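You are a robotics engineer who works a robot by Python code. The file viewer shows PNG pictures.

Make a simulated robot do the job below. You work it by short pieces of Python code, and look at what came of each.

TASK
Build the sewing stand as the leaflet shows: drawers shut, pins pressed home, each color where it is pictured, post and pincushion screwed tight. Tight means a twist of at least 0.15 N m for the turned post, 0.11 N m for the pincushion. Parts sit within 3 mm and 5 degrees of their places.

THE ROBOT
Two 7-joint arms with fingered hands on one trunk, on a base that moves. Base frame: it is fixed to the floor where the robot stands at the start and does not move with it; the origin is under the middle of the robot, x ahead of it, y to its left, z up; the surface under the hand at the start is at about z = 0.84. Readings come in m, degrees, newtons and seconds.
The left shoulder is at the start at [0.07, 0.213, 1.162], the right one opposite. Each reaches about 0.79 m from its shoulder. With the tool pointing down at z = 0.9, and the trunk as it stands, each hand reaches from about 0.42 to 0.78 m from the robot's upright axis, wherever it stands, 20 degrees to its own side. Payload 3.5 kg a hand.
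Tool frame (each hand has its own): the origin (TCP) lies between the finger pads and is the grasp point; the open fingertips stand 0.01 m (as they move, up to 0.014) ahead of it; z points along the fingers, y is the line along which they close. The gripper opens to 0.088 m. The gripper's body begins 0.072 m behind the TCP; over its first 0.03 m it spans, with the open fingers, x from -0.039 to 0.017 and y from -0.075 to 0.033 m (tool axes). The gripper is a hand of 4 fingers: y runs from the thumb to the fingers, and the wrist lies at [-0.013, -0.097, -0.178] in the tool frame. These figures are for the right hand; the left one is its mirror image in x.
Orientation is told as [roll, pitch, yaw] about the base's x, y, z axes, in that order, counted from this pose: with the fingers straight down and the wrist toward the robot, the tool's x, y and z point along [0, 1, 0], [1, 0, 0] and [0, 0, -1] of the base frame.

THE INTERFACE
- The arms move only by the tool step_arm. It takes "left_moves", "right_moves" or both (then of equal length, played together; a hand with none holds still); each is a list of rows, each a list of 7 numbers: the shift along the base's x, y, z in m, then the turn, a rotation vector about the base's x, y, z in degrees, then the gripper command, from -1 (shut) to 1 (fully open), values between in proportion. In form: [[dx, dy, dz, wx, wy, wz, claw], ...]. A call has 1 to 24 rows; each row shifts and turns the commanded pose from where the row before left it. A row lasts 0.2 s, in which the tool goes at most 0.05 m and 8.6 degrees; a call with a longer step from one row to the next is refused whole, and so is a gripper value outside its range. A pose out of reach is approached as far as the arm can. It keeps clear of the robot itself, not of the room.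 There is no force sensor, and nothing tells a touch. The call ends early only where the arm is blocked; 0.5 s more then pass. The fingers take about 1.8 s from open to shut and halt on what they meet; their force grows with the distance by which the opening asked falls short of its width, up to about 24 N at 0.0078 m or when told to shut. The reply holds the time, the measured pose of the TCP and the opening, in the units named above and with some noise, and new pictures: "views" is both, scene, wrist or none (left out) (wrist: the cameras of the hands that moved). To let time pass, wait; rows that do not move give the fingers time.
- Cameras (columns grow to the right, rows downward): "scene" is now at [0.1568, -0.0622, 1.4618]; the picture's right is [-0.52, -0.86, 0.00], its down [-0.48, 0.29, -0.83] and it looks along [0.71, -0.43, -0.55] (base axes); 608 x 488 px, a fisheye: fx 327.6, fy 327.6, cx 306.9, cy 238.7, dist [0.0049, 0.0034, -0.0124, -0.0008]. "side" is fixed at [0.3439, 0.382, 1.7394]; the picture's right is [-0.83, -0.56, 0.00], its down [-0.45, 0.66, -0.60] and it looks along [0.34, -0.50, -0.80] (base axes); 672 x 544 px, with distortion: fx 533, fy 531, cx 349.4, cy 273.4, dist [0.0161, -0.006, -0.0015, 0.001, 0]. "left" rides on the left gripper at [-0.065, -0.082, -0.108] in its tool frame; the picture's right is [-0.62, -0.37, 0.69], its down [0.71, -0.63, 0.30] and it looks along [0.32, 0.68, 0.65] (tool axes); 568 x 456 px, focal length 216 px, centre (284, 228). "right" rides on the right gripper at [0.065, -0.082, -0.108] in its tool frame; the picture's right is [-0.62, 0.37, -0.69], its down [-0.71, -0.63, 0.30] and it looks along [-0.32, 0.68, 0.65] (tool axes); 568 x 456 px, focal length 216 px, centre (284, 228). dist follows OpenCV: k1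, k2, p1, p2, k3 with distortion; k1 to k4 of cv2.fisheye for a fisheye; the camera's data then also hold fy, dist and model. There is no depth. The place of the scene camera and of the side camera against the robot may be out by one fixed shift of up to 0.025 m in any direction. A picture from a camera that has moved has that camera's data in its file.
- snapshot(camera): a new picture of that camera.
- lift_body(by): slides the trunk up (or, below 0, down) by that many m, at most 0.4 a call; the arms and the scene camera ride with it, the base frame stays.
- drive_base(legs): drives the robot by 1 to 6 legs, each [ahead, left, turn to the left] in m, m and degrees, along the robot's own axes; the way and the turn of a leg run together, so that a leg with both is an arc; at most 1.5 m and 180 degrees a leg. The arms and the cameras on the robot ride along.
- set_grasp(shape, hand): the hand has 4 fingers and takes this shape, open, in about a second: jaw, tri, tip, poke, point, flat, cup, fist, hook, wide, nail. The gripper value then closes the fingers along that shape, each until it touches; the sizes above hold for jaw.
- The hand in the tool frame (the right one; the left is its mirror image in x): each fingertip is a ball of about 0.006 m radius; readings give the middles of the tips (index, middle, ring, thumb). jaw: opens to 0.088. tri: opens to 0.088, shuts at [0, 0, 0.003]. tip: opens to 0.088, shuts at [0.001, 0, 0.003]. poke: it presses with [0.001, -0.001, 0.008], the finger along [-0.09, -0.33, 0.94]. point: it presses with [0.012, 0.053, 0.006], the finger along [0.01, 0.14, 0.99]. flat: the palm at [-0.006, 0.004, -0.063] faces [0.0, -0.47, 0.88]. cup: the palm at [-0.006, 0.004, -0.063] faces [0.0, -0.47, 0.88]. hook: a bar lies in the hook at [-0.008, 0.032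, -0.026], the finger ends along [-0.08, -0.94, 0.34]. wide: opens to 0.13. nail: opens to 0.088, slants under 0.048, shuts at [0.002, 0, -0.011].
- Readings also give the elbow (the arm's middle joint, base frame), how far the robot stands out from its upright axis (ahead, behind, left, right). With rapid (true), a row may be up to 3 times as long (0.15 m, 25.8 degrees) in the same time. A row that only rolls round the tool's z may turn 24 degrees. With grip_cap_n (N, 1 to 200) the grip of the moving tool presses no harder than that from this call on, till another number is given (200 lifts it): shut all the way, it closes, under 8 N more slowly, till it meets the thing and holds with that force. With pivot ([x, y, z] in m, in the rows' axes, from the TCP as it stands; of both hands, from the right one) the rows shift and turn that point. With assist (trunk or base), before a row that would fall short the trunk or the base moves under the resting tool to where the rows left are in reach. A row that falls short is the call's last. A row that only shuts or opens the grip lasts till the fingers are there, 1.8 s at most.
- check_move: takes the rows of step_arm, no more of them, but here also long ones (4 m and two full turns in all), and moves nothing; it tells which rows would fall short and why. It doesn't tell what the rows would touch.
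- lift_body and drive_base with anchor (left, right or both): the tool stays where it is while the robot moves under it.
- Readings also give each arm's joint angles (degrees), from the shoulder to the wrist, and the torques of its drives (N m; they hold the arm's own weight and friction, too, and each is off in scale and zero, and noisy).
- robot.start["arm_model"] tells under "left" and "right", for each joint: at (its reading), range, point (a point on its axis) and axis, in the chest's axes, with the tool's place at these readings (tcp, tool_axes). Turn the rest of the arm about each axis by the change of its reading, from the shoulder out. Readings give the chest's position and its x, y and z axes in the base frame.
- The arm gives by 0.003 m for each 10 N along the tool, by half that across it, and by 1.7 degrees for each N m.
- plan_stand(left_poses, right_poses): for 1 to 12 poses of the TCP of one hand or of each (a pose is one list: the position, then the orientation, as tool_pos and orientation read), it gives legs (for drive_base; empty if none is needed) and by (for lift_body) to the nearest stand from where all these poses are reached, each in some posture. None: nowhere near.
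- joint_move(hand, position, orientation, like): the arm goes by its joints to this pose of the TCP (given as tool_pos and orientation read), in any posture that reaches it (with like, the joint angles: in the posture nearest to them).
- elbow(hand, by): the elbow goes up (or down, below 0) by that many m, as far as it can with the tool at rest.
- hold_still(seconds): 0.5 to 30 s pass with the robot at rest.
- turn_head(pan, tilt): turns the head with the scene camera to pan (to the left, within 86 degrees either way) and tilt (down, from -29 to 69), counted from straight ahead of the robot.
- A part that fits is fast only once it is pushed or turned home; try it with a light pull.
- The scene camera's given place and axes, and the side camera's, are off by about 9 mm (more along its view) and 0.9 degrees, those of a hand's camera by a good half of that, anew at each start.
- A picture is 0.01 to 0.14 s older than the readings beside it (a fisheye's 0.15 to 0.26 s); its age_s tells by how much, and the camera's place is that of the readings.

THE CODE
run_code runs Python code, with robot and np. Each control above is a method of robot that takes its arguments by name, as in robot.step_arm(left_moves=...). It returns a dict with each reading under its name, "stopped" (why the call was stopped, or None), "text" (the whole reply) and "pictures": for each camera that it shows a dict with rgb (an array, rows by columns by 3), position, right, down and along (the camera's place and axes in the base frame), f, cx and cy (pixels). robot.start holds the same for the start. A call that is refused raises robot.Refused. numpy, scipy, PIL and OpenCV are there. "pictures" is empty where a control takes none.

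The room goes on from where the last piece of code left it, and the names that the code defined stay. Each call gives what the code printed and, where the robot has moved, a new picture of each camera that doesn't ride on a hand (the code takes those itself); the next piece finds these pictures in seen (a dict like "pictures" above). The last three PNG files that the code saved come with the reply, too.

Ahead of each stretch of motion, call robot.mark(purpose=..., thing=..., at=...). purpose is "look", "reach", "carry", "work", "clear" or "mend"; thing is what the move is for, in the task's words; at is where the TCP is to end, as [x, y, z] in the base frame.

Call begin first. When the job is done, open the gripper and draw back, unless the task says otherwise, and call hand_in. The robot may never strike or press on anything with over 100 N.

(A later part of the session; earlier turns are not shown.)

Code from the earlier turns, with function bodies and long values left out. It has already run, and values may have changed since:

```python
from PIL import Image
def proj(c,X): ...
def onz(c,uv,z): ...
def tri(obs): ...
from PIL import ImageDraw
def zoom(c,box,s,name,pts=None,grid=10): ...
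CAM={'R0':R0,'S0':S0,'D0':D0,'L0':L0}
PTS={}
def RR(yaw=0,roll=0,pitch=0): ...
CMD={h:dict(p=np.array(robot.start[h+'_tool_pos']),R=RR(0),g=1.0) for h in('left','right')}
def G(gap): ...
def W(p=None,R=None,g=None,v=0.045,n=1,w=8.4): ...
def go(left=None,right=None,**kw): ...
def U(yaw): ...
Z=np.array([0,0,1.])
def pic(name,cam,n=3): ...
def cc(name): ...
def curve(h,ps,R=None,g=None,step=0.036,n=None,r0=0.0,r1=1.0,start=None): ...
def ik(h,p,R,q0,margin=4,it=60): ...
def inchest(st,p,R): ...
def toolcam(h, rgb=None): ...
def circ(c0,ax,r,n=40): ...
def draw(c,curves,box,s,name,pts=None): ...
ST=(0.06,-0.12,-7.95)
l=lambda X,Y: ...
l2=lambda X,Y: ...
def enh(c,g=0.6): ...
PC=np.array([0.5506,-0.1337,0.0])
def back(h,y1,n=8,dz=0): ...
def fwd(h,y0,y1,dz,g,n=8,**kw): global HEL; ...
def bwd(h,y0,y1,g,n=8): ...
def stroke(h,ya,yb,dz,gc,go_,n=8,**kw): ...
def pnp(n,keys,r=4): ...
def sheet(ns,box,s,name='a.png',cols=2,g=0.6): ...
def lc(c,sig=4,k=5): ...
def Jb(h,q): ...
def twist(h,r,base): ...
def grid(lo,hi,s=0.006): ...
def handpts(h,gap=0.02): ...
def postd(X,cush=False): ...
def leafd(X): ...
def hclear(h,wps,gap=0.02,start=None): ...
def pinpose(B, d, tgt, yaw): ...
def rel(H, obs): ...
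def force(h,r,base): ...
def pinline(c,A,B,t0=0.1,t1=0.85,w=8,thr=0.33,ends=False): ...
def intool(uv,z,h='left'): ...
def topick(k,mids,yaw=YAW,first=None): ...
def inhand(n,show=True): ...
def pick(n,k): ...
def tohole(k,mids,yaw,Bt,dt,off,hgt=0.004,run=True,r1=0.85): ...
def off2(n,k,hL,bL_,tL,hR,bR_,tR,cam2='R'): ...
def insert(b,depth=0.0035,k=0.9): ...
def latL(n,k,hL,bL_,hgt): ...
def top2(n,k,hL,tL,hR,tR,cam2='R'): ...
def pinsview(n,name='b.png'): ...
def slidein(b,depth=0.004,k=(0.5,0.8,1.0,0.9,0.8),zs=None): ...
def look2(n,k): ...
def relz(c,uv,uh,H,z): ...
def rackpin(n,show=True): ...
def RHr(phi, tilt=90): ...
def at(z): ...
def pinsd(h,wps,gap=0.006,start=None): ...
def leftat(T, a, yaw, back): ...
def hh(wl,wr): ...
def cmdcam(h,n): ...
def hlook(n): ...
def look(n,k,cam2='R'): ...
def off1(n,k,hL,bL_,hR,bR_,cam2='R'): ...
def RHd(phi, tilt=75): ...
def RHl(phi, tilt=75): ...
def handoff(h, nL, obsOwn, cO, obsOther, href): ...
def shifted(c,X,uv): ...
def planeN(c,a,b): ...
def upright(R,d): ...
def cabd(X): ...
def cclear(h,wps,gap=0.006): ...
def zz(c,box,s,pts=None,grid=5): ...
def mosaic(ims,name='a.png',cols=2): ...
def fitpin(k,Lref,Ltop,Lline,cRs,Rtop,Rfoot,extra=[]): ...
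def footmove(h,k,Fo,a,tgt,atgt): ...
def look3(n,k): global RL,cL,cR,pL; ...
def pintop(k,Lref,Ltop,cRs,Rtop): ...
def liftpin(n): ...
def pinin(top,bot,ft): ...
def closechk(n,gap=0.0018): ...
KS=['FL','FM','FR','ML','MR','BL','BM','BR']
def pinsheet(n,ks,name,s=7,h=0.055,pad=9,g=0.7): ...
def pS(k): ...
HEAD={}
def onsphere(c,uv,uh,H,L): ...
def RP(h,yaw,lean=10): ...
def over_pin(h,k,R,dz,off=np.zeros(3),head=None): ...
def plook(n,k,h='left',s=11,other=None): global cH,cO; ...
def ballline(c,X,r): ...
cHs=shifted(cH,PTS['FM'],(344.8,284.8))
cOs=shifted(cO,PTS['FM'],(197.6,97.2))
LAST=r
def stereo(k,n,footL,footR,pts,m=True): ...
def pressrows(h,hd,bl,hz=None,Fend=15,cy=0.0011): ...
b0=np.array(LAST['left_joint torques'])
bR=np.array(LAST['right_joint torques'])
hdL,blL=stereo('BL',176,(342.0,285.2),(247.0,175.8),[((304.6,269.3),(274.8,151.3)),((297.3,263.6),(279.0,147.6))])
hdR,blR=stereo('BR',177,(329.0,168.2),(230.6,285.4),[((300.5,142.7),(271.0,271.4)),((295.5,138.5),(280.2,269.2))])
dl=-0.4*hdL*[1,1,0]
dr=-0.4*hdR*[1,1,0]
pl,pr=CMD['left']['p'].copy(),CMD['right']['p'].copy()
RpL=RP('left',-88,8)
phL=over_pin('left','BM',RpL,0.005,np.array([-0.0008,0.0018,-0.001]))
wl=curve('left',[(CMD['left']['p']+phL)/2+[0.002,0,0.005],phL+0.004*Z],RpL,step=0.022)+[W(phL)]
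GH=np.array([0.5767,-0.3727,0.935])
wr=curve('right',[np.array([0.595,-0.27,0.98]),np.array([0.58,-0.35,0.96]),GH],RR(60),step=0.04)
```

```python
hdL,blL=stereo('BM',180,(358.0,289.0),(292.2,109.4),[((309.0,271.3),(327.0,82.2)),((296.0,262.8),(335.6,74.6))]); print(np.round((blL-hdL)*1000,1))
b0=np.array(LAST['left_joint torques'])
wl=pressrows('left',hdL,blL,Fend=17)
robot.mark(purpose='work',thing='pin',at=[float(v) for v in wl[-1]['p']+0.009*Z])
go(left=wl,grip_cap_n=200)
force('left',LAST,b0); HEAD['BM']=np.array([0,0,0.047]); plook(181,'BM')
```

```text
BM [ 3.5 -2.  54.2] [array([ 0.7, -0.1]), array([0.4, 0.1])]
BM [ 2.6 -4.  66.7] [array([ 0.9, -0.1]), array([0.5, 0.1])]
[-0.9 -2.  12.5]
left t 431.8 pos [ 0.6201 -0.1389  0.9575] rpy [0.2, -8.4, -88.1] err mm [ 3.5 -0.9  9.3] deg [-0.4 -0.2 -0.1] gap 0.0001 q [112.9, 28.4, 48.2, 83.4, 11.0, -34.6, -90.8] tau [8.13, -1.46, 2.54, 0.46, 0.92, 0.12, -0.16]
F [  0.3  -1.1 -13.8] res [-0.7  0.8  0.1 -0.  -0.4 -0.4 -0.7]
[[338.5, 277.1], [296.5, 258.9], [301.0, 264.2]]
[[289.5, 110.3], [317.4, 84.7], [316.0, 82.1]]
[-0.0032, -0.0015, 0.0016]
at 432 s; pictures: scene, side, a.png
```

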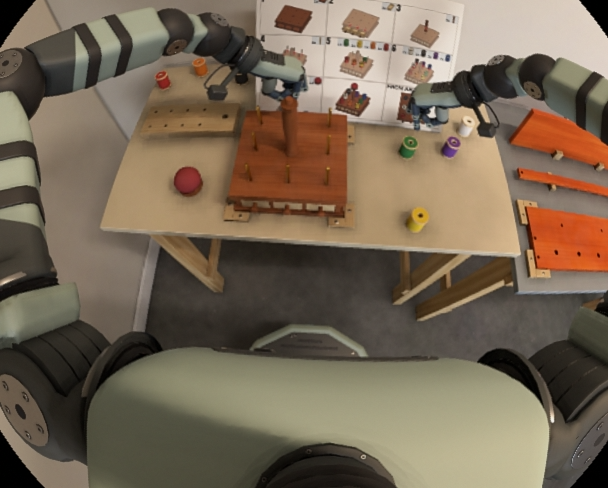

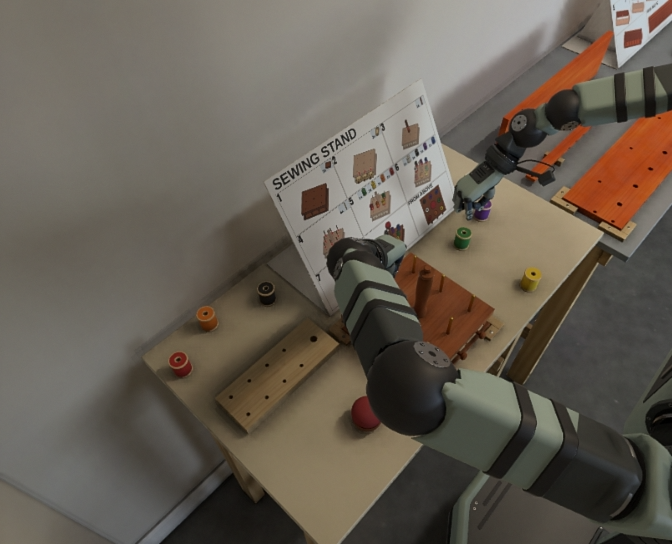

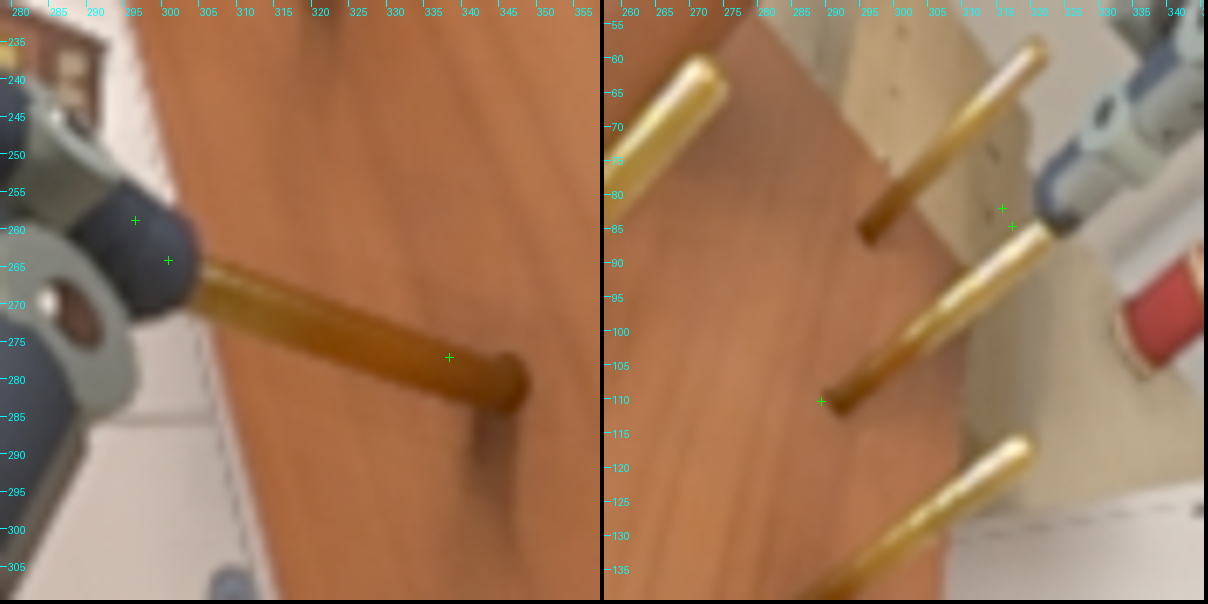

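```python
hdL,blL=stereo('BM',181,(345.6,280.6),(291.8,110.2),[((305.3,267.5),(321.0,86.3)),((297.0,263.3),(325.3,80.8))])
def reach(h,st,p,yaws):
    out=[]
    for y in yaws:
        q0=[125,35,45,100,30,0,-50] ; best=None
        for s in ([125,35,45,100,30,0,-50],[110,30,40,60,20,-30,-90],[125,10,55,130,50,20,20],[120,40,45,100,10,-30,-140]):
            q,ok=ik(h,*inchest(st,p,RR(y)),s,margin=4)
            if ok: best=q; break
        out.append('%d:%s'%(y,int(best[3]) if best is not None else '-'))
    return ' '.join(out)
def stand(a,l=0,t=0): 
    h=np.radians(ST[2]); return (ST[0]+a*np.cos(h)-l*np.sin(h),ST[1]+a*np.sin(h)+l*np.cos(h),ST[2]+t,0)
for a in (0.0,0.08,0.12):
    st=stand(a); print('ahead',a)
    for k in ('orange','red','black'): print('  L',k,reach('left',st,PTS[k]*[1,1,0]+0.872*Z,(30,0,-30,-60)))
    for k in ('FM','FL','ML','BL'): print('  L',k,reach('left',st,PTS[k]+0.06*Z,(0,-30,-60,-90,-120)))
    for k in ('green','yellow','white','purple','blue'): print('  R',k,reach('right',st,PTS[k]*[1,1,0]+0.872*Z,(-30,0,30,60,90)))
    for k in ('FR','MR','FM','ML','BM','BR'): print('  R',k,reach('right',st,PTS[k]+0.06*Z,(-30,0,30,60,90)))
```

```text
BM [ 2.9  1.7 45.7] [array([-1.3,  0.2]), array([-0.7, -0.1])]
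BM [ 2.   1.8 53.6] [array([-0.4,  0.1]), array([-0.2, -0. ])]
ahead 0.0
  L orange 30:- 0:- -30:- -60:-
  L red 30:- 0:- -30:- -60:-
  L black 30:- 0:- -30:- -60:-
  L FM 0:128 -30:131 -60:127 -90:116 -120:103
  L FL 0:135 -30:135 -60:129 -90:117 -120:105
  L ML 0:119 -30:120 -60:113 -90:100 -120:86
  L BL 0:102 -30:104 -60:95 -90:81 -120:62
  R green -30:101 0:105 30:99 60:86 90:68
  R yellow -30:- 0:- 30:136 60:126 90:115
  R white -30:75 0:73 30:58 60:22 90:-
  R purple -30:99 0:98 30:89 60:73 90:52
  R blue -30:- 0:- 30:- 60:- 90:-
  R FR -30:116 0:125 30:126 60:119 90:107
  R MR -30:101 0:111 30:111 60:103 90:89
  R FM -30:101 0:114 30:118 60:113 90:101
  R ML -30:- 0:86 30:93 60:88 90:73
  R BM -30:67 0:84 30:87 60:78 90:59
  R BR -30:83 0:95 30:95 60:85 90:67
ahead 0.08
  L orange 30:19 0:42 -30:25 -60:-
  L red 30:47 0:52 -30:32 -60:-
  L black 30:49 0:66 -30:63 -60:44
  L FM 0:- -30:- -60:- -90:134 -120:123
  L FL 0:- -30:- -60:- -90:136 -120:125
  L ML 0:138 -30:139 -60:132 -90:121 -120:109
  L BL 0:123 -30:124 -60:116 -90:104 -120:91
  R green -30:121 0:124 30:118 60:107 90:94
  R yellow -30:- 0:- 30:- 60:- 90:132
  R white -30:99 0:97 30:86 60:68 90:47
  R purple -30:119 0:118 30:109 60:96 90:82
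  R blue -30:50 0:47 30:- 60:- 90:-
  R FR -30:131 0:- 30:- 60:136 90:126
  R MR -30:119 0:128 30:129 60:122 90:111
  R FM -30:- 0:128 30:133 60:129 90:119
  R ML -30:- 0:103 30:110 60:106 90:96
  R BM -30:90 0:104 30:107 60:101 90:87
  R BR -30:104 0:114 30:115 60:107 90:94
ahead 0.12
  L orange 30:54 0:63 -30:54 -60:13
  L red 30:66 0:68 -30:56 -60:-
  L black 30:68 0:81 -30:78 -60:64
  L FM 0:- -30:- -60:- -90:- -120:132
  L FL 0:- -30:- -60:- -90:- -120:134
  L ML 0:- -30:- -60:- -90:130 -120:119
  L BL 0:132 -30:133 -60:126 -90:114 -120:102
  R green -30:130 0:133 30:127 60:117 90:105
  R yellow -30:- 0:- 30:- 60:- 90:-
  R white -30:109 0:107 30:96 60:81 90:65
  R purple -30:128 0:126 30:117 60:105 90:93
  R blue -30:68 0:66 30:48 60:- 90:-
  R FR -30:136 0:- 30:- 60:- 90:134
  R MR -30:126 0:136 30:137 60:131 90:120
  R FM -30:- 0:133 30:139 60:136 90:127
  R ML -30:- 0:109 30:117 60:114 90:105
  R BM -30:99 0:112 30:116 60:110 90:98
  R BR -30:113 0:123 30:124 60:117 90:104
at 432 s; pictures: none, as the robot has not moved
```

```python
pl=CMD['left']['p'].copy(); dl=-0.6*hdL*[1,1,0]
OBL=np.array([0.535,-0.015,0.985])
robot.mark(purpose='clear',thing='pin',at=[float(v) for v in OBL])
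first=[W(pl+dl),W(pl+dl+0.007*Z),W(pl+dl+0.018*Z),W(pl+dl+0.032*Z)]
wl=first+curve('left',[np.array([0.612,-0.075,0.99]),OBL],RR(-60),step=0.04,start=dict(p=first[-1]['p'],R=CMD['left']['R'],g=1))
hclear('left',wl,0.0); pinsd('left',wl,0.0)
go(left=wl,grip_cap_n=200)
r=robot.set_grasp(shape='tri',hand='right'); LAST=r; CMD['right']['g']=1.0
print(r['right_fingertips'])
pic('R182','right',4); pic('L182','left',4)
cR=cmdcam('right','R182')
u=proj(cR,PTS['green'])[0]; print(u)
zoom(enh(cR,.8),(190,245,275,315),11,'a.png',[u],grid=5)
Image.fromarray(CAM['L182']['rgb']).resize((1136,912),Image.BICUBIC).save('b.png')
```

```text
post [31 31 31 31 32 37 43 43 48 57] leaflet min 92
pins [ 0  0  0 13 22 21 24 30 31 45]
left t 434.4 pos [ 0.5368 -0.0143  0.9845] rpy [-0.1, -0.2, -60.1] err mm [ 1.8  0.7 -0.5] deg [-0.2 -0.  -0.1] gap 0.0001 q [136.5, 53.5, 40.8, 120.9, 31.4, -9.6, -74.2] tau [9.64, -4.08, 7.18, -0.8, -0.8, -0.08, -0.04]
[[0.0071, 0.0466, 0.0031], [-0.0088, 0.0431, 0.004], [-0.0205, -0.0062, -0.0469], [0.0001, -0.0476, 0.0018]]
[241.1731 279.4175]
at 436 s; pictures: scene, side, a.png, b.png
```

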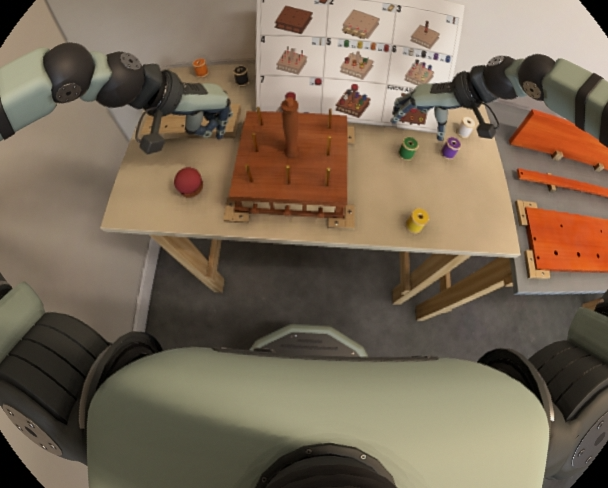

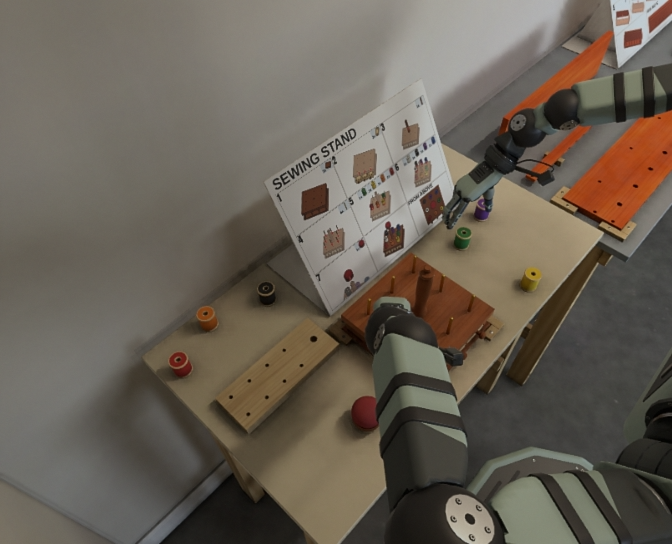

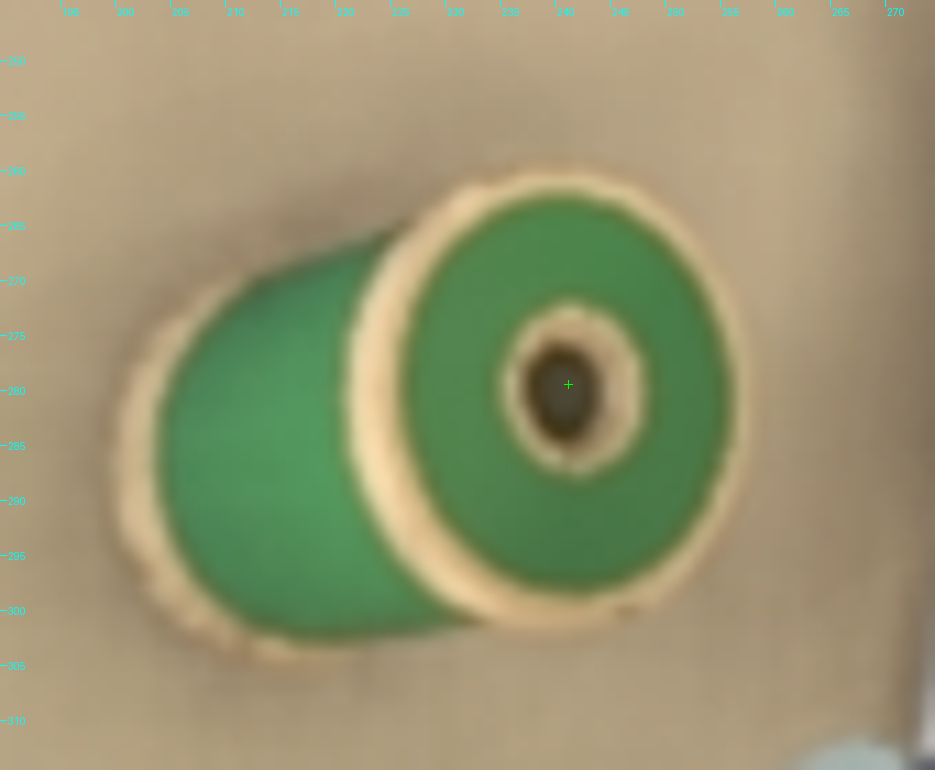

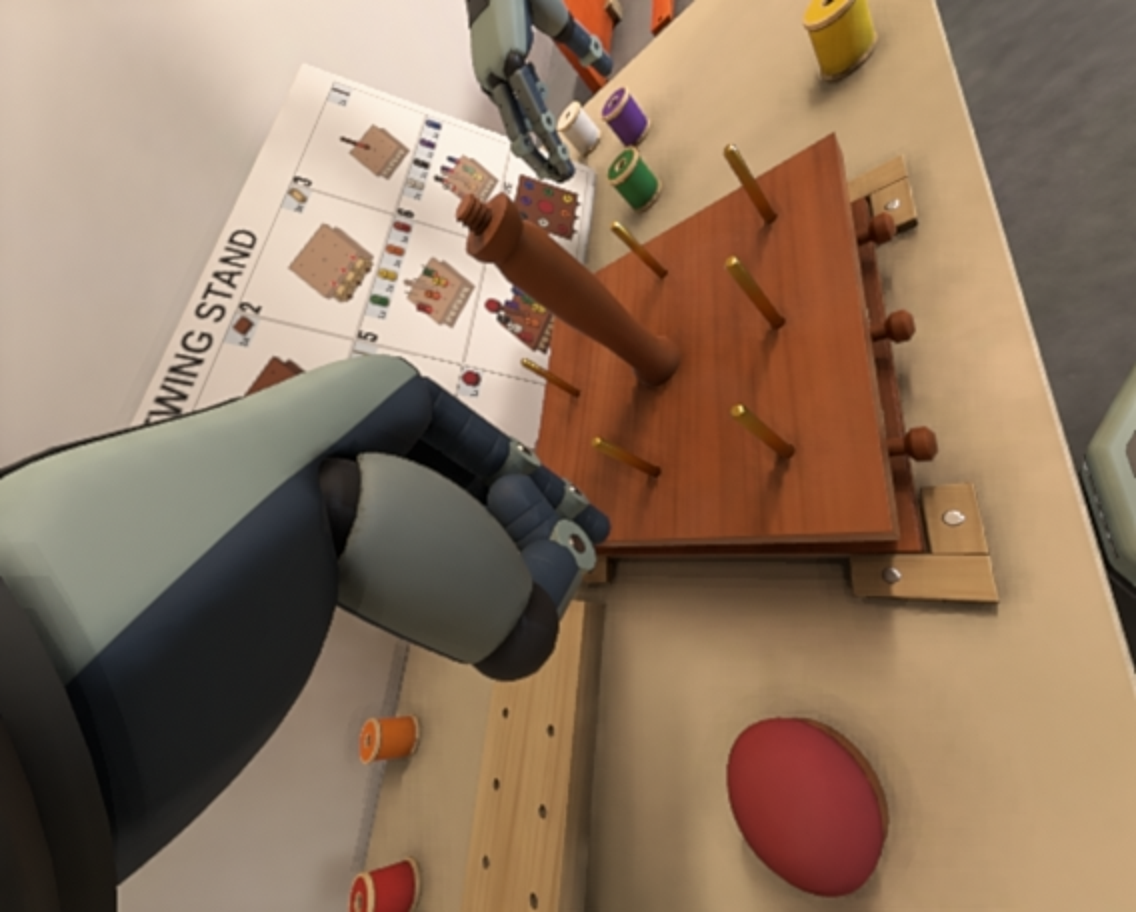

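```python
pic('S182','scene',8); pic('D182','side',8)
def pinsheet2(n,ks,name,s=8,h=0.048,w=24,cols=4):
    c=cc(n); ims=[]
    for k in ks:
        u=proj(c,[PTS[k],PTS[k]+h*Z]); m=u.mean(0).astype(int)
        box=(max(0,m[0]-w),max(0,m[1]-w),max(0,m[0]-w)+2*w,max(0,m[1]-w)+2*w)
        im=zz(enh(c,.7),box,s,u,grid=10); ImageDraw.Draw(im).text((im.width-30,im.height-15),k,fill=(255,255,0)); ims.append(im)
    mosaic(ims,name,cols)
pinsheet2('L182',['FL','FM','FR','ML','MR','BM'],'a.png',7.5,w=26,cols=3)
pinsheet2('R182',['MR','BL','BM','BR'],'b.png',7,w=28,cols=2)
cS=cc('S182'); zoom(enh(cS,.7),(240,95,345,195),10,'c.png',proj(cS,[PTS[k] for k in KS]+[PTS[k]+0.048*Z for k in KS]),grid=5)
```

```text
at 436 s; pictures: a.png, b.png, c.png
```

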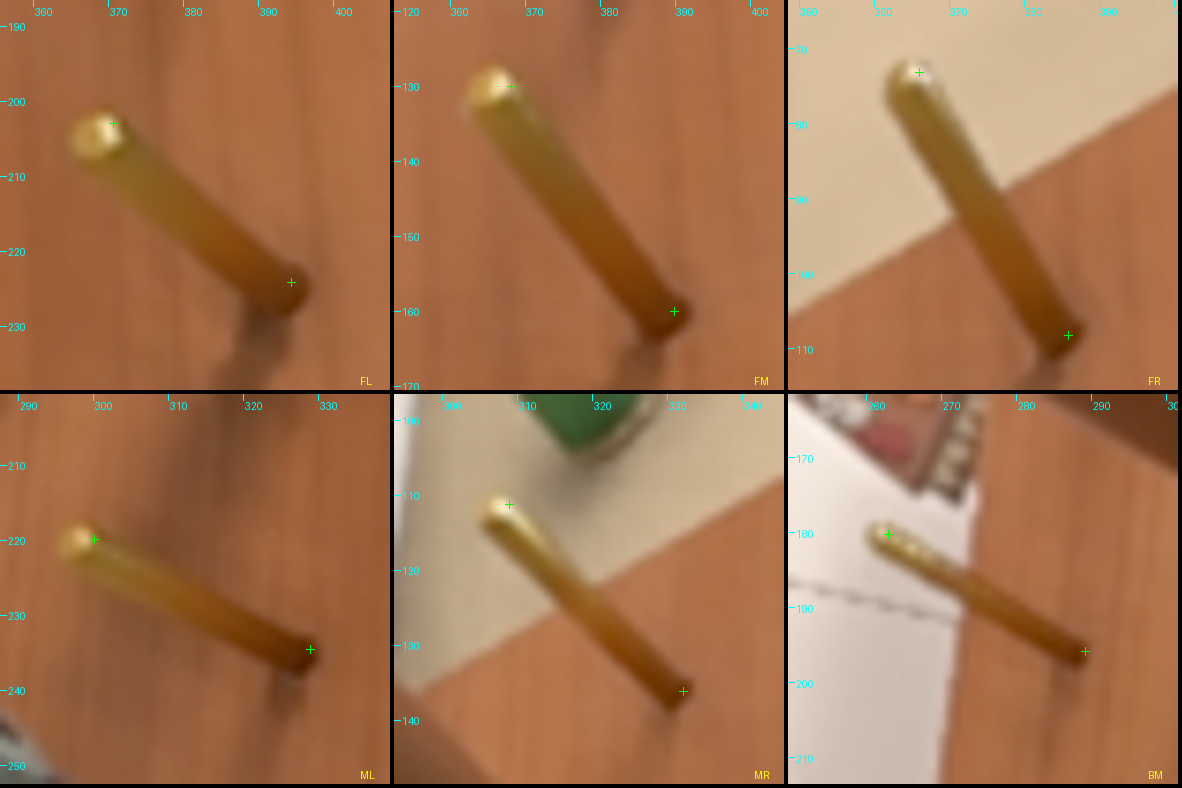

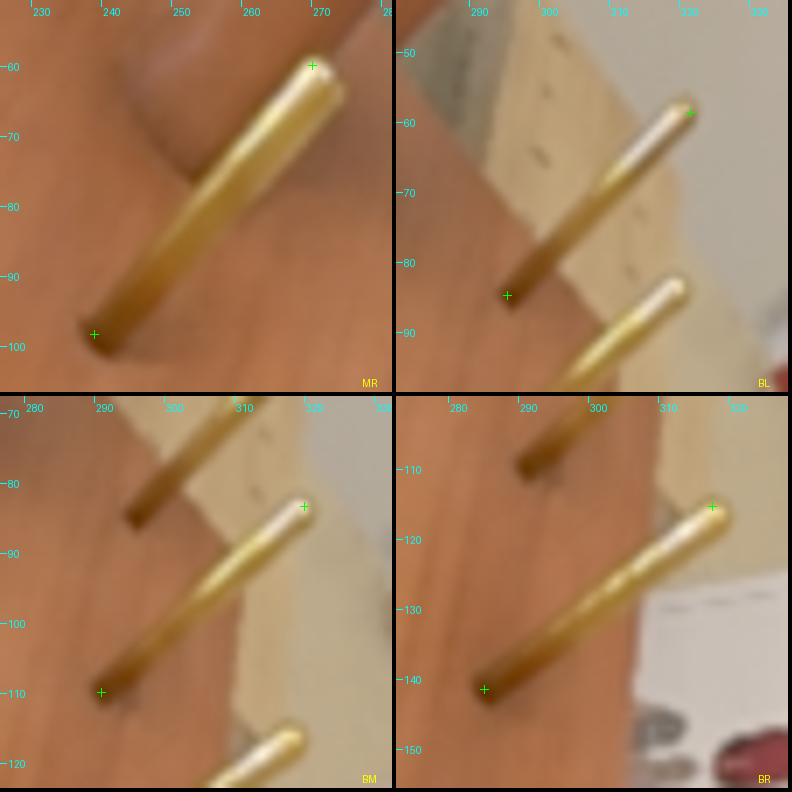

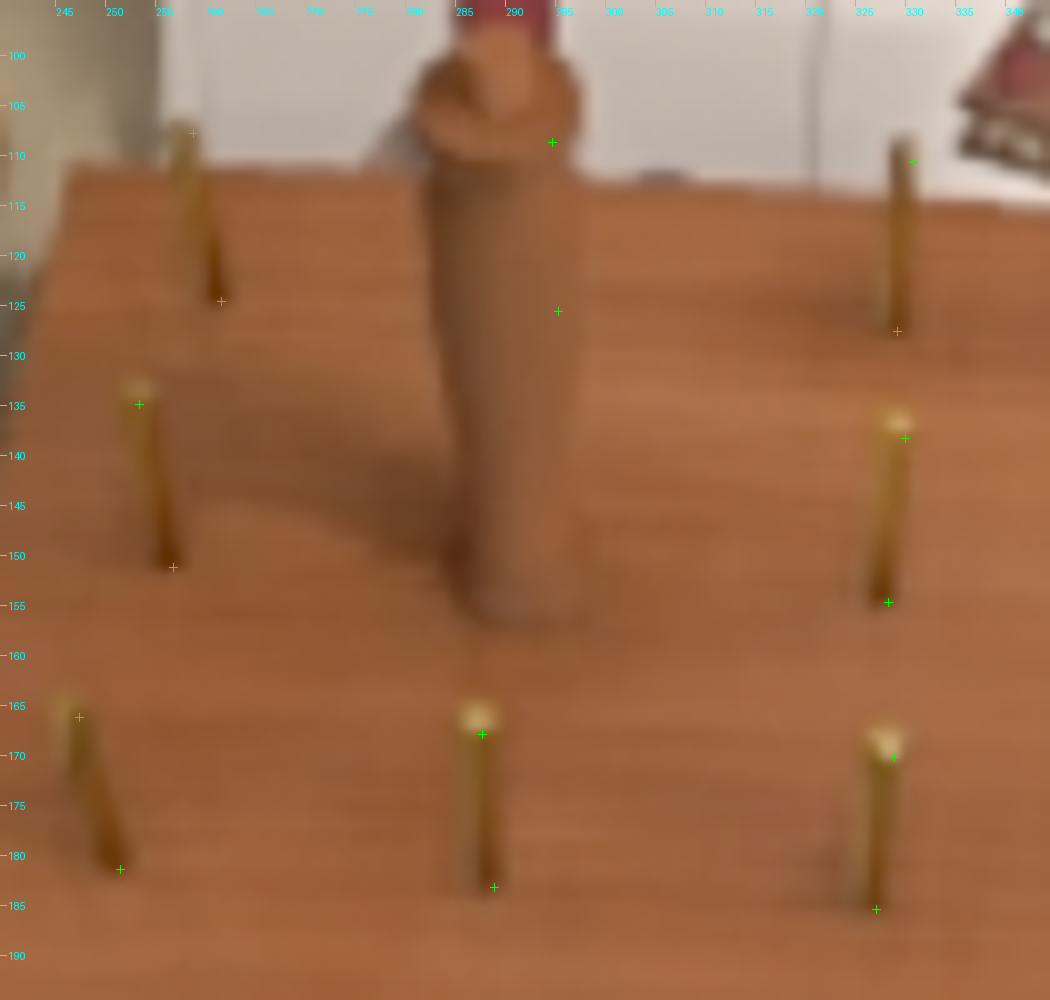

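```python
TOP={k:np.array([x,y,48.0])/1000 for k,(x,y) in dict(FL=(1.5,1.7),FM=(1.3,-0.4),FR=(1.4,0.5),ML=(1.4,0),MR=(1,0),BL=(-.3,1),BM=(0,1),BR=(.6,-.3)).items()}
def spoolcurves(c0,a=Z,r=0.0172,h=0.042): return [circ(c0,a,r),circ(c0-h*np.array(a),a,r),circ(c0,a,0.0055)]
X=onz(cR,(241.5,279.9),0.8815); print(X)
draw(enh(cR,.8),spoolcurves(X),(190,245,275,315),9,'b.png')
Rg=RR(30); pg=np.array([X[0],X[1],0.871])+0.0005*Rg[:,0]
robot.mark(purpose='reach',thing='green spool',at=[float(v) for v in pg])
p0=CMD['right']['p']
wr=[W(p0+(pg-p0)*f,RR(60-30*min(1,f/0.7)),g=G(0.052)) for f in (0.12,0.3,0.5,0.7,0.9,1.0)]
hclear('right',wr,0.052)
go(right=wr,grip_cap_n=6)
pic('R183','right',4); print(LAST['right_fingertips'])
cR=cmdcam('right','R183'); draw(enh(cR,.8),spoolcurves(X),(215,205,345,320),8,'a.png',proj(cR,[CMD['right']['p']+Rg@np.array(t) for t in LAST['right_fingertips']]))
```

```text
[ 0.5771 -0.373   0.8815]
post [174 178 184 191 191 191] leaflet min 41
right t 437.6 pos [ 0.5756 -0.3723  0.8696] rpy [0.1, -0.2, 30.1] err mm [-1.3  0.3 -1.4] deg [ 0.2 -0.1  0.1] gap 0.0534 q [111.1, 42.2, 43.7, 100.4, 20.9, 2.1, -70.7] tau [12.39, -2.6, 5.46, -1.56, -1.03, -0.03, 0.05]
[[0.0074, 0.0319, 0.004], [-0.0064, 0.0319, 0.0022], [-0.0205, -0.0062, -0.0469], [-0.0005, -0.0329, 0.003]]
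at 438 s; pictures: scene, side, b.png, a.png
```

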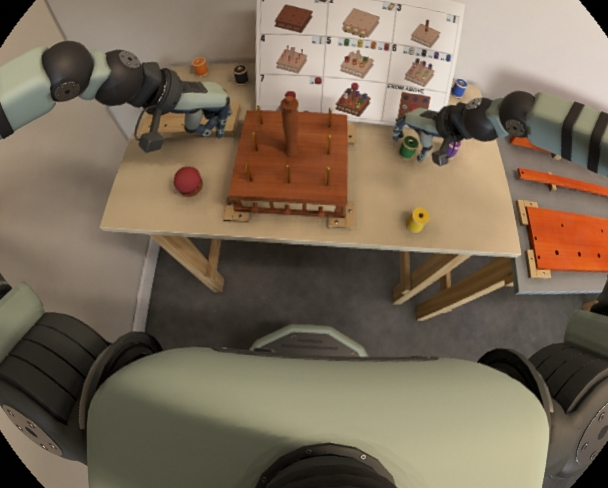

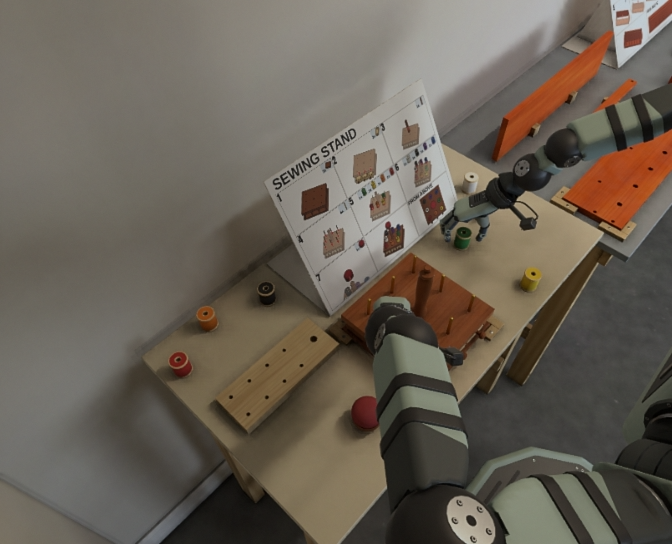

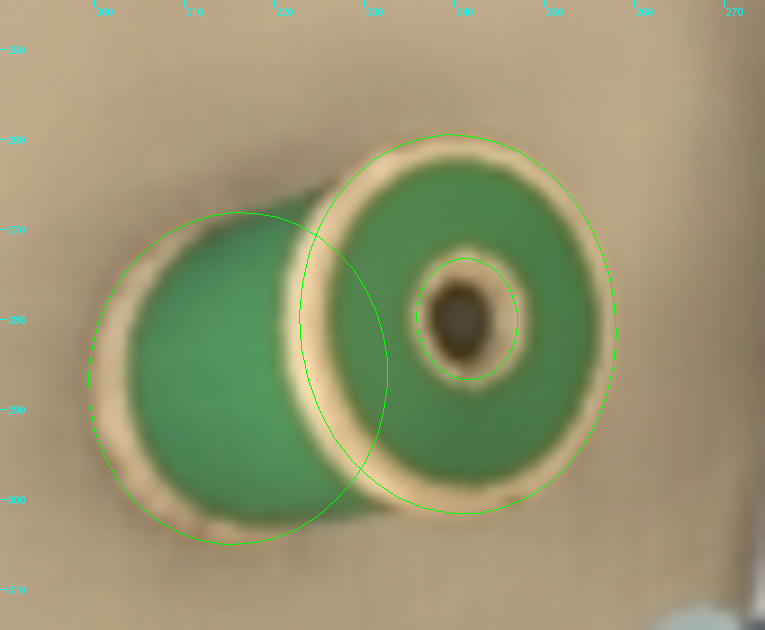

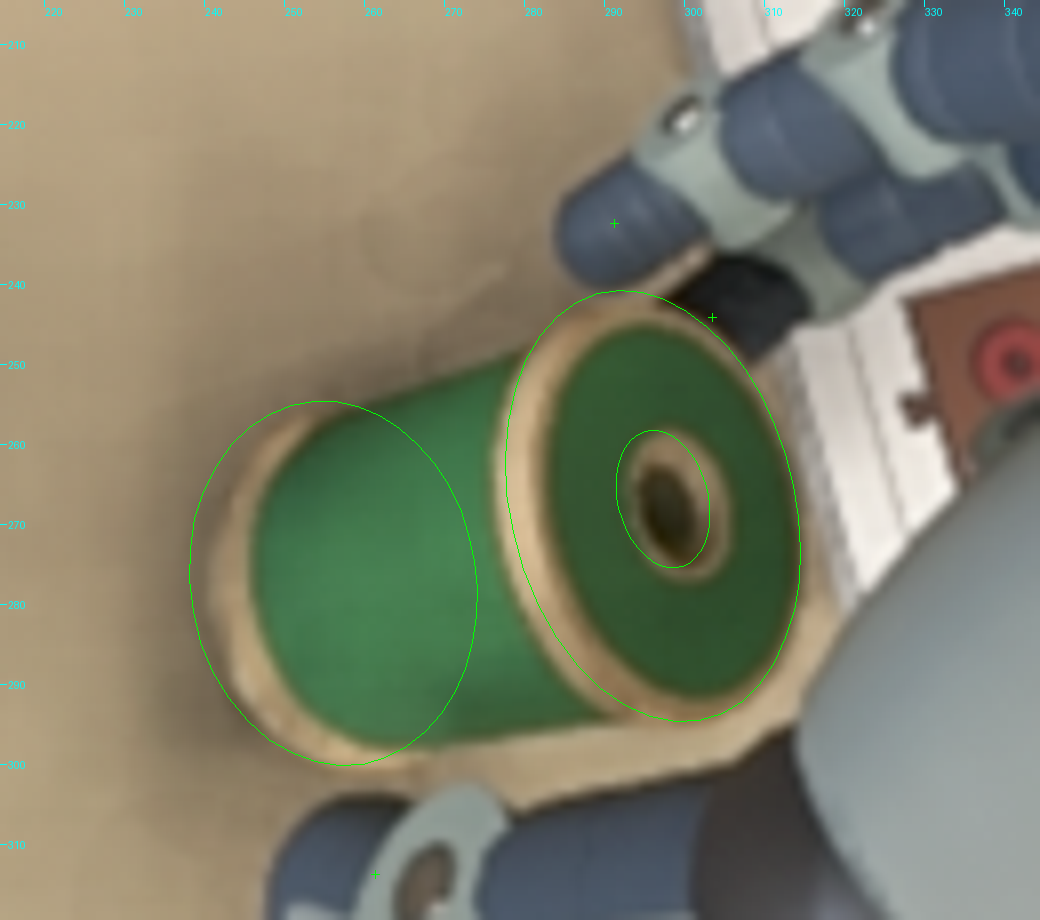

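```python
robot.mark(purpose='carry',thing='green spool',at=[float(v) for v in PTS['MR']+0.032*Z])
go(right=[W(g=G(0.027))],grip_cap_n=7)
pic('R184','right',4); print(LAST['right_fingertips'])
def spoolfit(c,c0,show=None,box=None,s=8,a=Z):
    draw(enh(c,.8),[circ(c0,a,0.0148),circ(c0,a,0.0063),circ(c0-0.042*np.array(a),a,0.0165)],box,s,show)
tc=toolcam('right',CAM['R184']['rgb']); spoolfit(tc,np.array([0,0,-0.011]),'a.png',(215,205,345,320),8,-Z)
```

```text
right t 439.9 pos [ 0.5748 -0.3732  0.8705] rpy [0.1, -0.2, 30.1] err mm [-2.1 -0.6 -0.5] deg [ 0.2 -0.1  0.1] gap 0.0284 q [111.2, 42.3, 43.7, 100.3, 20.8, 2.0, -70.8] tau [13.28, -1.87, 5.46, -1.56, -0.98, -0.01, 0.04]
[[0.007, 0.0176, 0.0031], [-0.007, 0.0206, 0.0029], [-0.021, -0.0039, -0.054], [-0.0001, -0.0213, 0.0018]]
at 440 s; pictures: scene, side, a.png
```

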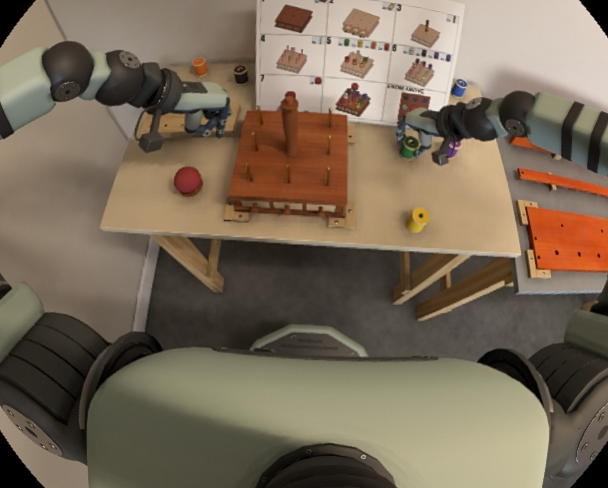

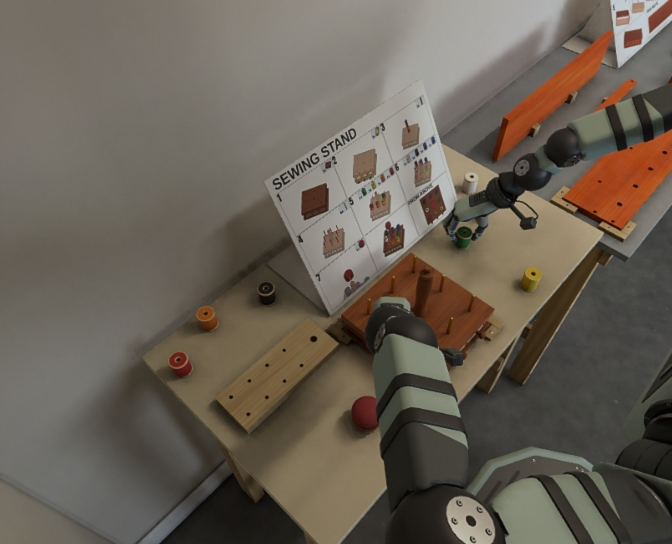

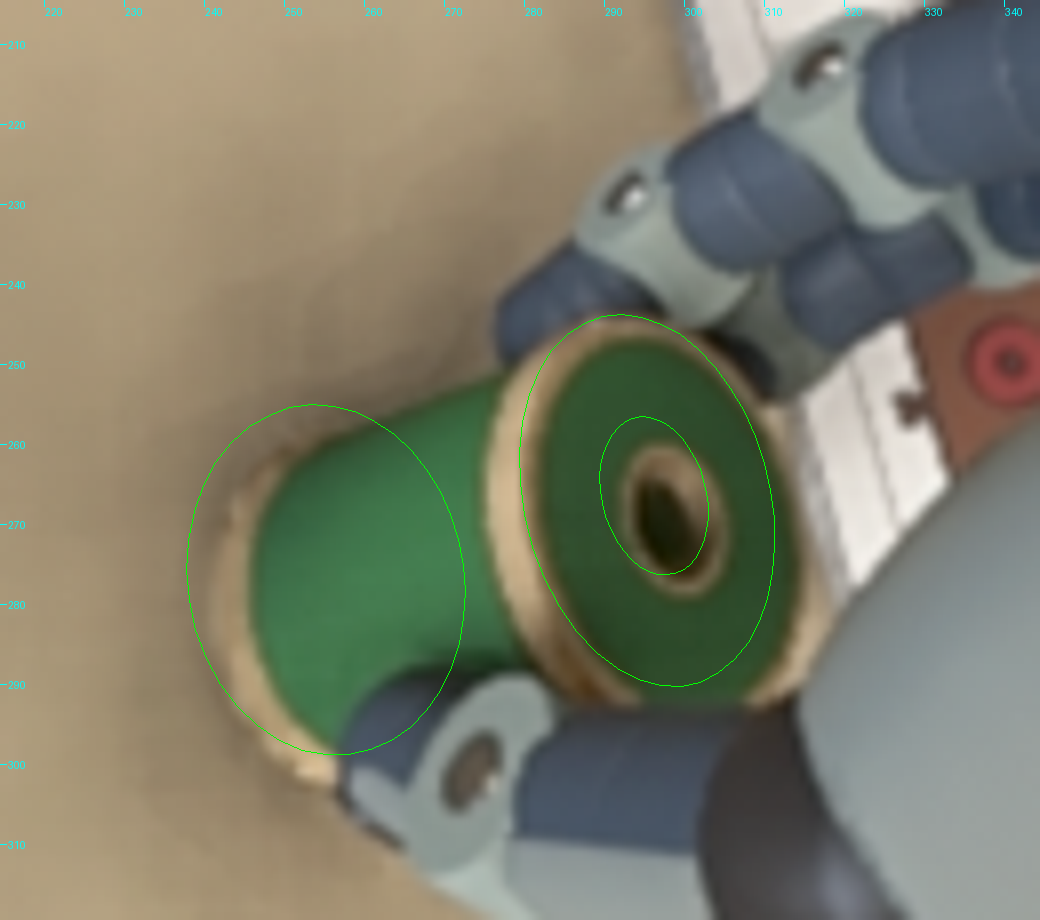

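```python
St=intool((298.8,269.6),-0.012,'right'); print(np.round(St*1000,1))
def spoolpath(h,k,St,yaw,mids,hover=0.004,off=np.zeros(3),lift=0.03,step=0.042):
    R=RR(yaw); Sb=St+[0,0,0.042]; p=PTS[k]+TOP[k]+hover*Z-R@Sb+off; p0=CMD[h]['p']
    first=[W(p0+0.008*Z),W(p0+lift*Z)]
    wl=first+curve(h,mids+[p+0.012*Z],R,step=step,r1=0.85,start=dict(p=first[-1]['p'],R=CMD[h]['R'],g=CMD[h]['g']))+[W(p+0.003*Z),W(p)]
    # clearance of the carried spool to pins, set spools, post, cabinet
    out=[]; Rr=CMD[h]['R']
    for w in wl:
        Rr=Rr if w['R'] is None else w['R']; b=w['p']+Rr@Sb; d=[]
        for q in KS:
            rq=0.0165 if q in SET else 0.003
            if q!=k: d.append(np.hypot(max(np.linalg.norm(b[:2]-PTS[q][:2])-0.0165-rq,0),max(b[2]-0.949,0)))
        d.append(max(np.linalg.norm(b[:2]-np.array(PC)[:2])-0.03,0)); d.append(cabd(np.array([b+0.0165*U(t) for t in range(0,360,30)])+[0,0,0.0]).min() if b[2]>0.86 else 0.099)
        out.append(min(d))
    print('spool clear',np.round(np.array(out)*1000).astype(int)); hclear(h,wl,0.032)
    return wl
SET=[]
wr=spoolpath('right','MR',St,30,[np.array([0.572,-0.345,0.955]),np.array([0.55,-0.26,0.995])])
go(right=wr,grip_cap_n=7)
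def slook(n,k,h):
    global cH,cO
    o='right' if h=='left' else 'left'; a,b=h[0].upper()+str(n),o[0].upper()+str(n)
    pic(a,h,4); pic(b,o,4); cH=cc(a); cO=cc(b); ims=[]
    for c,w in ((cH,62),(cO,42)):
        u=proj(c,[PTS[k],PTS[k]+TOP[k],PTS[k]+TOP[k]+0.046*Z]); m=((u[0]+u[2])/2).astype(int); x0,y0=max(0,m[0]-w),max(0,m[1]-w)
        ims.append(zz(enh(c,.75),(x0,y0,x0+2*w,y0+2*w),700/(2*w),u,grid=10)); print(np.round(u,1).tolist())
    mosaic(ims,'a.png'); print(LAST[h+'_fingertips'])
slook(185,'MR','right')
```

```text
[ -2.   -1.2 -12. ]
spool clear [99 32 57 82 80 69 56 47 36 36 36]
post [191 191 182 169 142 104  69  40  17  17  17] leaflet min 56
right t 442.5 pos [ 0.54   -0.1973  0.9805] rpy [0.1, -0.2, 30.1] err mm [-2.1 -0.7 -1.6] deg [ 0.2 -0.1  0.1] gap 0.0274 q [124.3, 21.2, 57.8, 112.4, 37.9, 7.1, -36.8] tau [11.93, -0.51, 5.03, -2.67, -0.73, 0.25, 0.0]
[[223.0, 287.0], [255.8, 278.8], [300.2, 267.9]]
[[332.0, 135.9], [308.1, 111.6], [279.3, 81.0]]
[[0.0066, 0.0182, 0.0042], [-0.0069, 0.0188, 0.0031], [-0.0207, -0.0043, -0.0522], [-0.0001, -0.0213, 0.0018]]
at 443 s; pictures: scene, side, a.png
```

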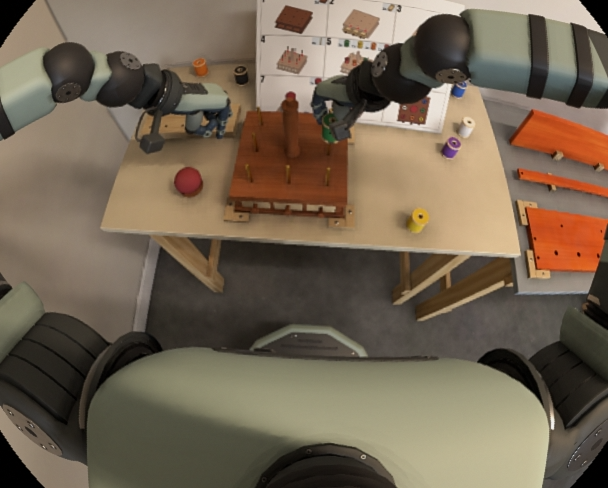

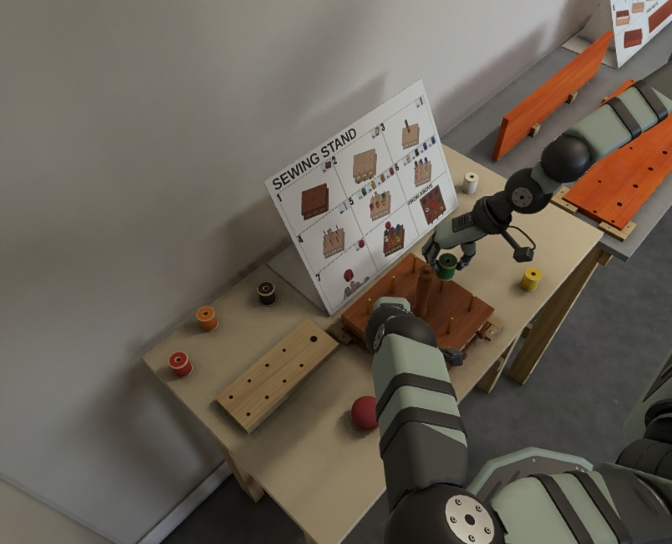

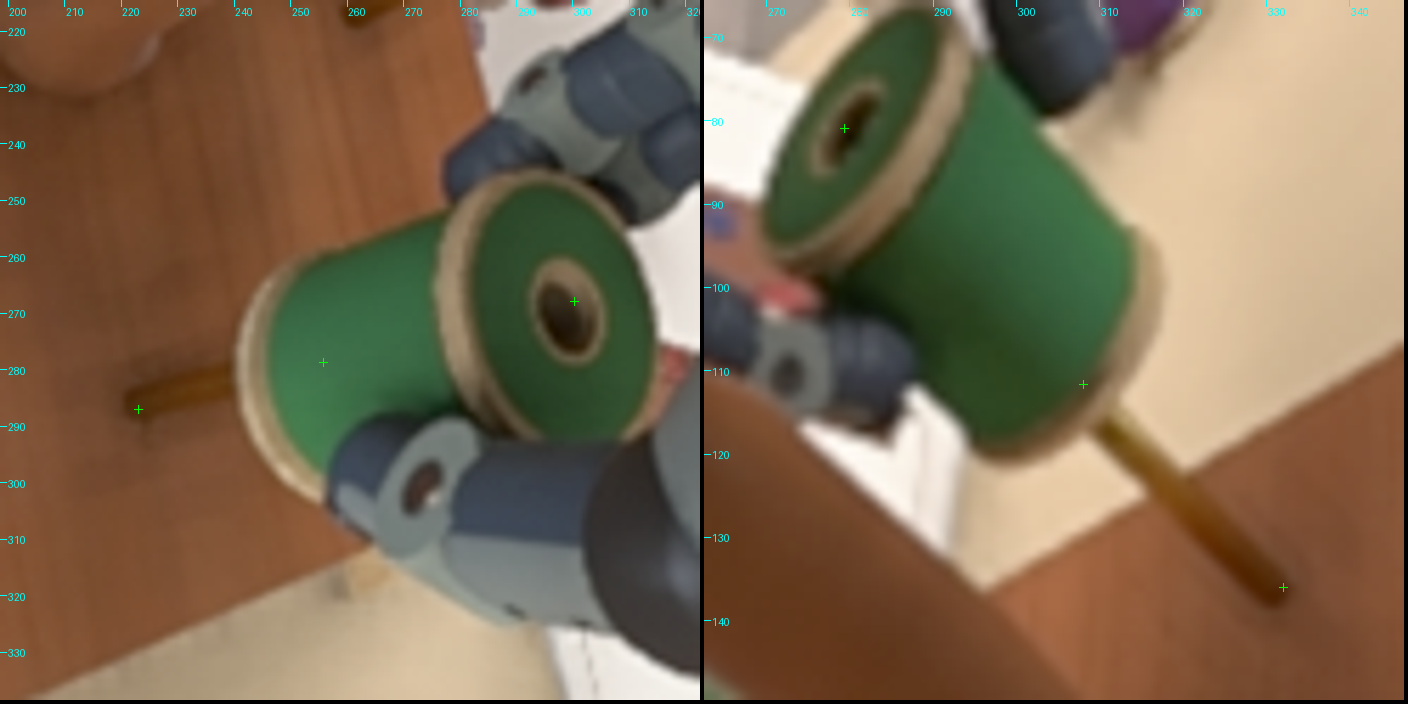

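```python
def sfit(k,footH,footO,topH,topO,a=Z,show=True):
    global cHs,cOs
    cHs=shifted(cH,PTS[k],footH); cOs=shifted(cO,PTS[k],footO)
    X,e=tri([(cHs,topH),(cOs,topO)]); a=np.array(a,float)/np.linalg.norm(a); Bm=X-0.042*a; d=Bm-PTS[k]-TOP[k]; print('bottom - pin top',np.round(d*1000,1),e)
    if show:
        ims=[]
        for c,w in ((cHs,52),(cOs,36)):
            m=proj(c,X-0.03*a)[0].astype(int); x0,y0=max(0,m[0]-w),max(0,m[1]-w); box=(x0,y0,x0+2*w,y0+2*w); s=640/(2*w); im=zz(enh(c,.75),box,s,None,grid=10); D=ImageDraw.Draw(im)
            for C in [circ(X,a,0.0148),circ(Bm+0.001*a,a,0.0165),circ(Bm+0.0036*a,a,0.0155),np.array([PTS[k],PTS[k]+TOP[k]])]: D.line([((u-box[0]+.5)*s,(v-box[1]+.5)*s) for u,v in proj(c,C)],fill=(0,255,255))
            ims.append(im)
        mosaic(ims,'a.png')
    return d
d=sfit('MR',(223.0,285.8),(330.6,136.3),(299.3,269.6),(279.8,80.8))
```

```text
bottom - pin top [-0.9 -1.5  2.7] [array([-0.6,  0.2]), array([-0.4, -0.1])]
at 443 s; pictures: a.png
```

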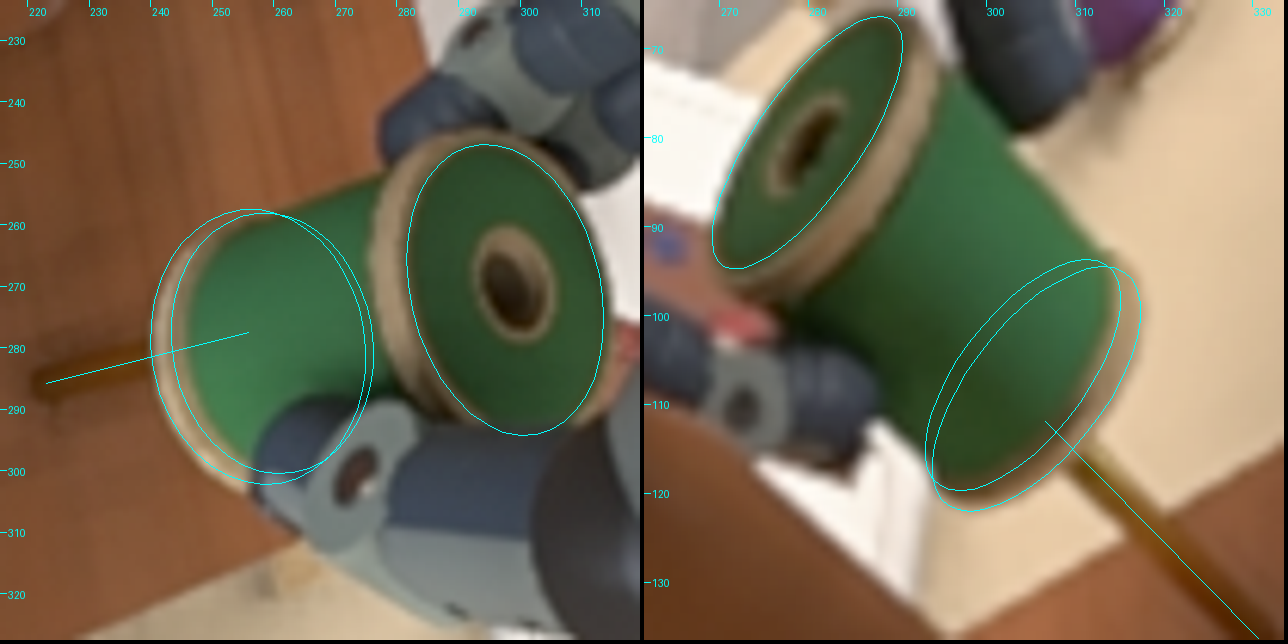

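```python
p0=CMD['right']['p'].copy(); bR=np.array(LAST['right_joint torques']); c=np.array([0.0011,0.0019,0])
go(right=[W(p0+c-0.001*Z),W(p0+c-0.006*Z),W(p0+c-0.012*Z)],grip_cap_n=7)
force('right',LAST,bR); slook(186,'MR','right')
```

```text
right t 443.6 pos [ 0.5417 -0.1963  0.9686] rpy [0.0, -0.2, 30.1] err mm [-1.5 -1.6 -1.5] deg [ 0.1 -0.2  0.1] gap 0.0272 q [122.8, 20.4, 57.1, 112.1, 37.0, 8.7, -37.1] tau [12.49, 0.54, 4.87, -1.97, -0.73, 0.27, 0.06]
F [-1.  -0.6  1.6] res [-0.1 -1.7  1.  -1.6  0.2 -0.7 -1.5]
[[229.5, 289.3], [265.6, 281.1], [315.7, 270.1]]
[[331.8, 135.2], [307.9, 110.8], [279.3, 80.0]]
[[0.0083, 0.0176, 0.0045], [-0.0068, 0.0207, 0.0034], [-0.0214, -0.0041, -0.0495], [-0.0001, -0.0213, 0.0018]]
at 444 s; pictures: scene, side, a.png
```

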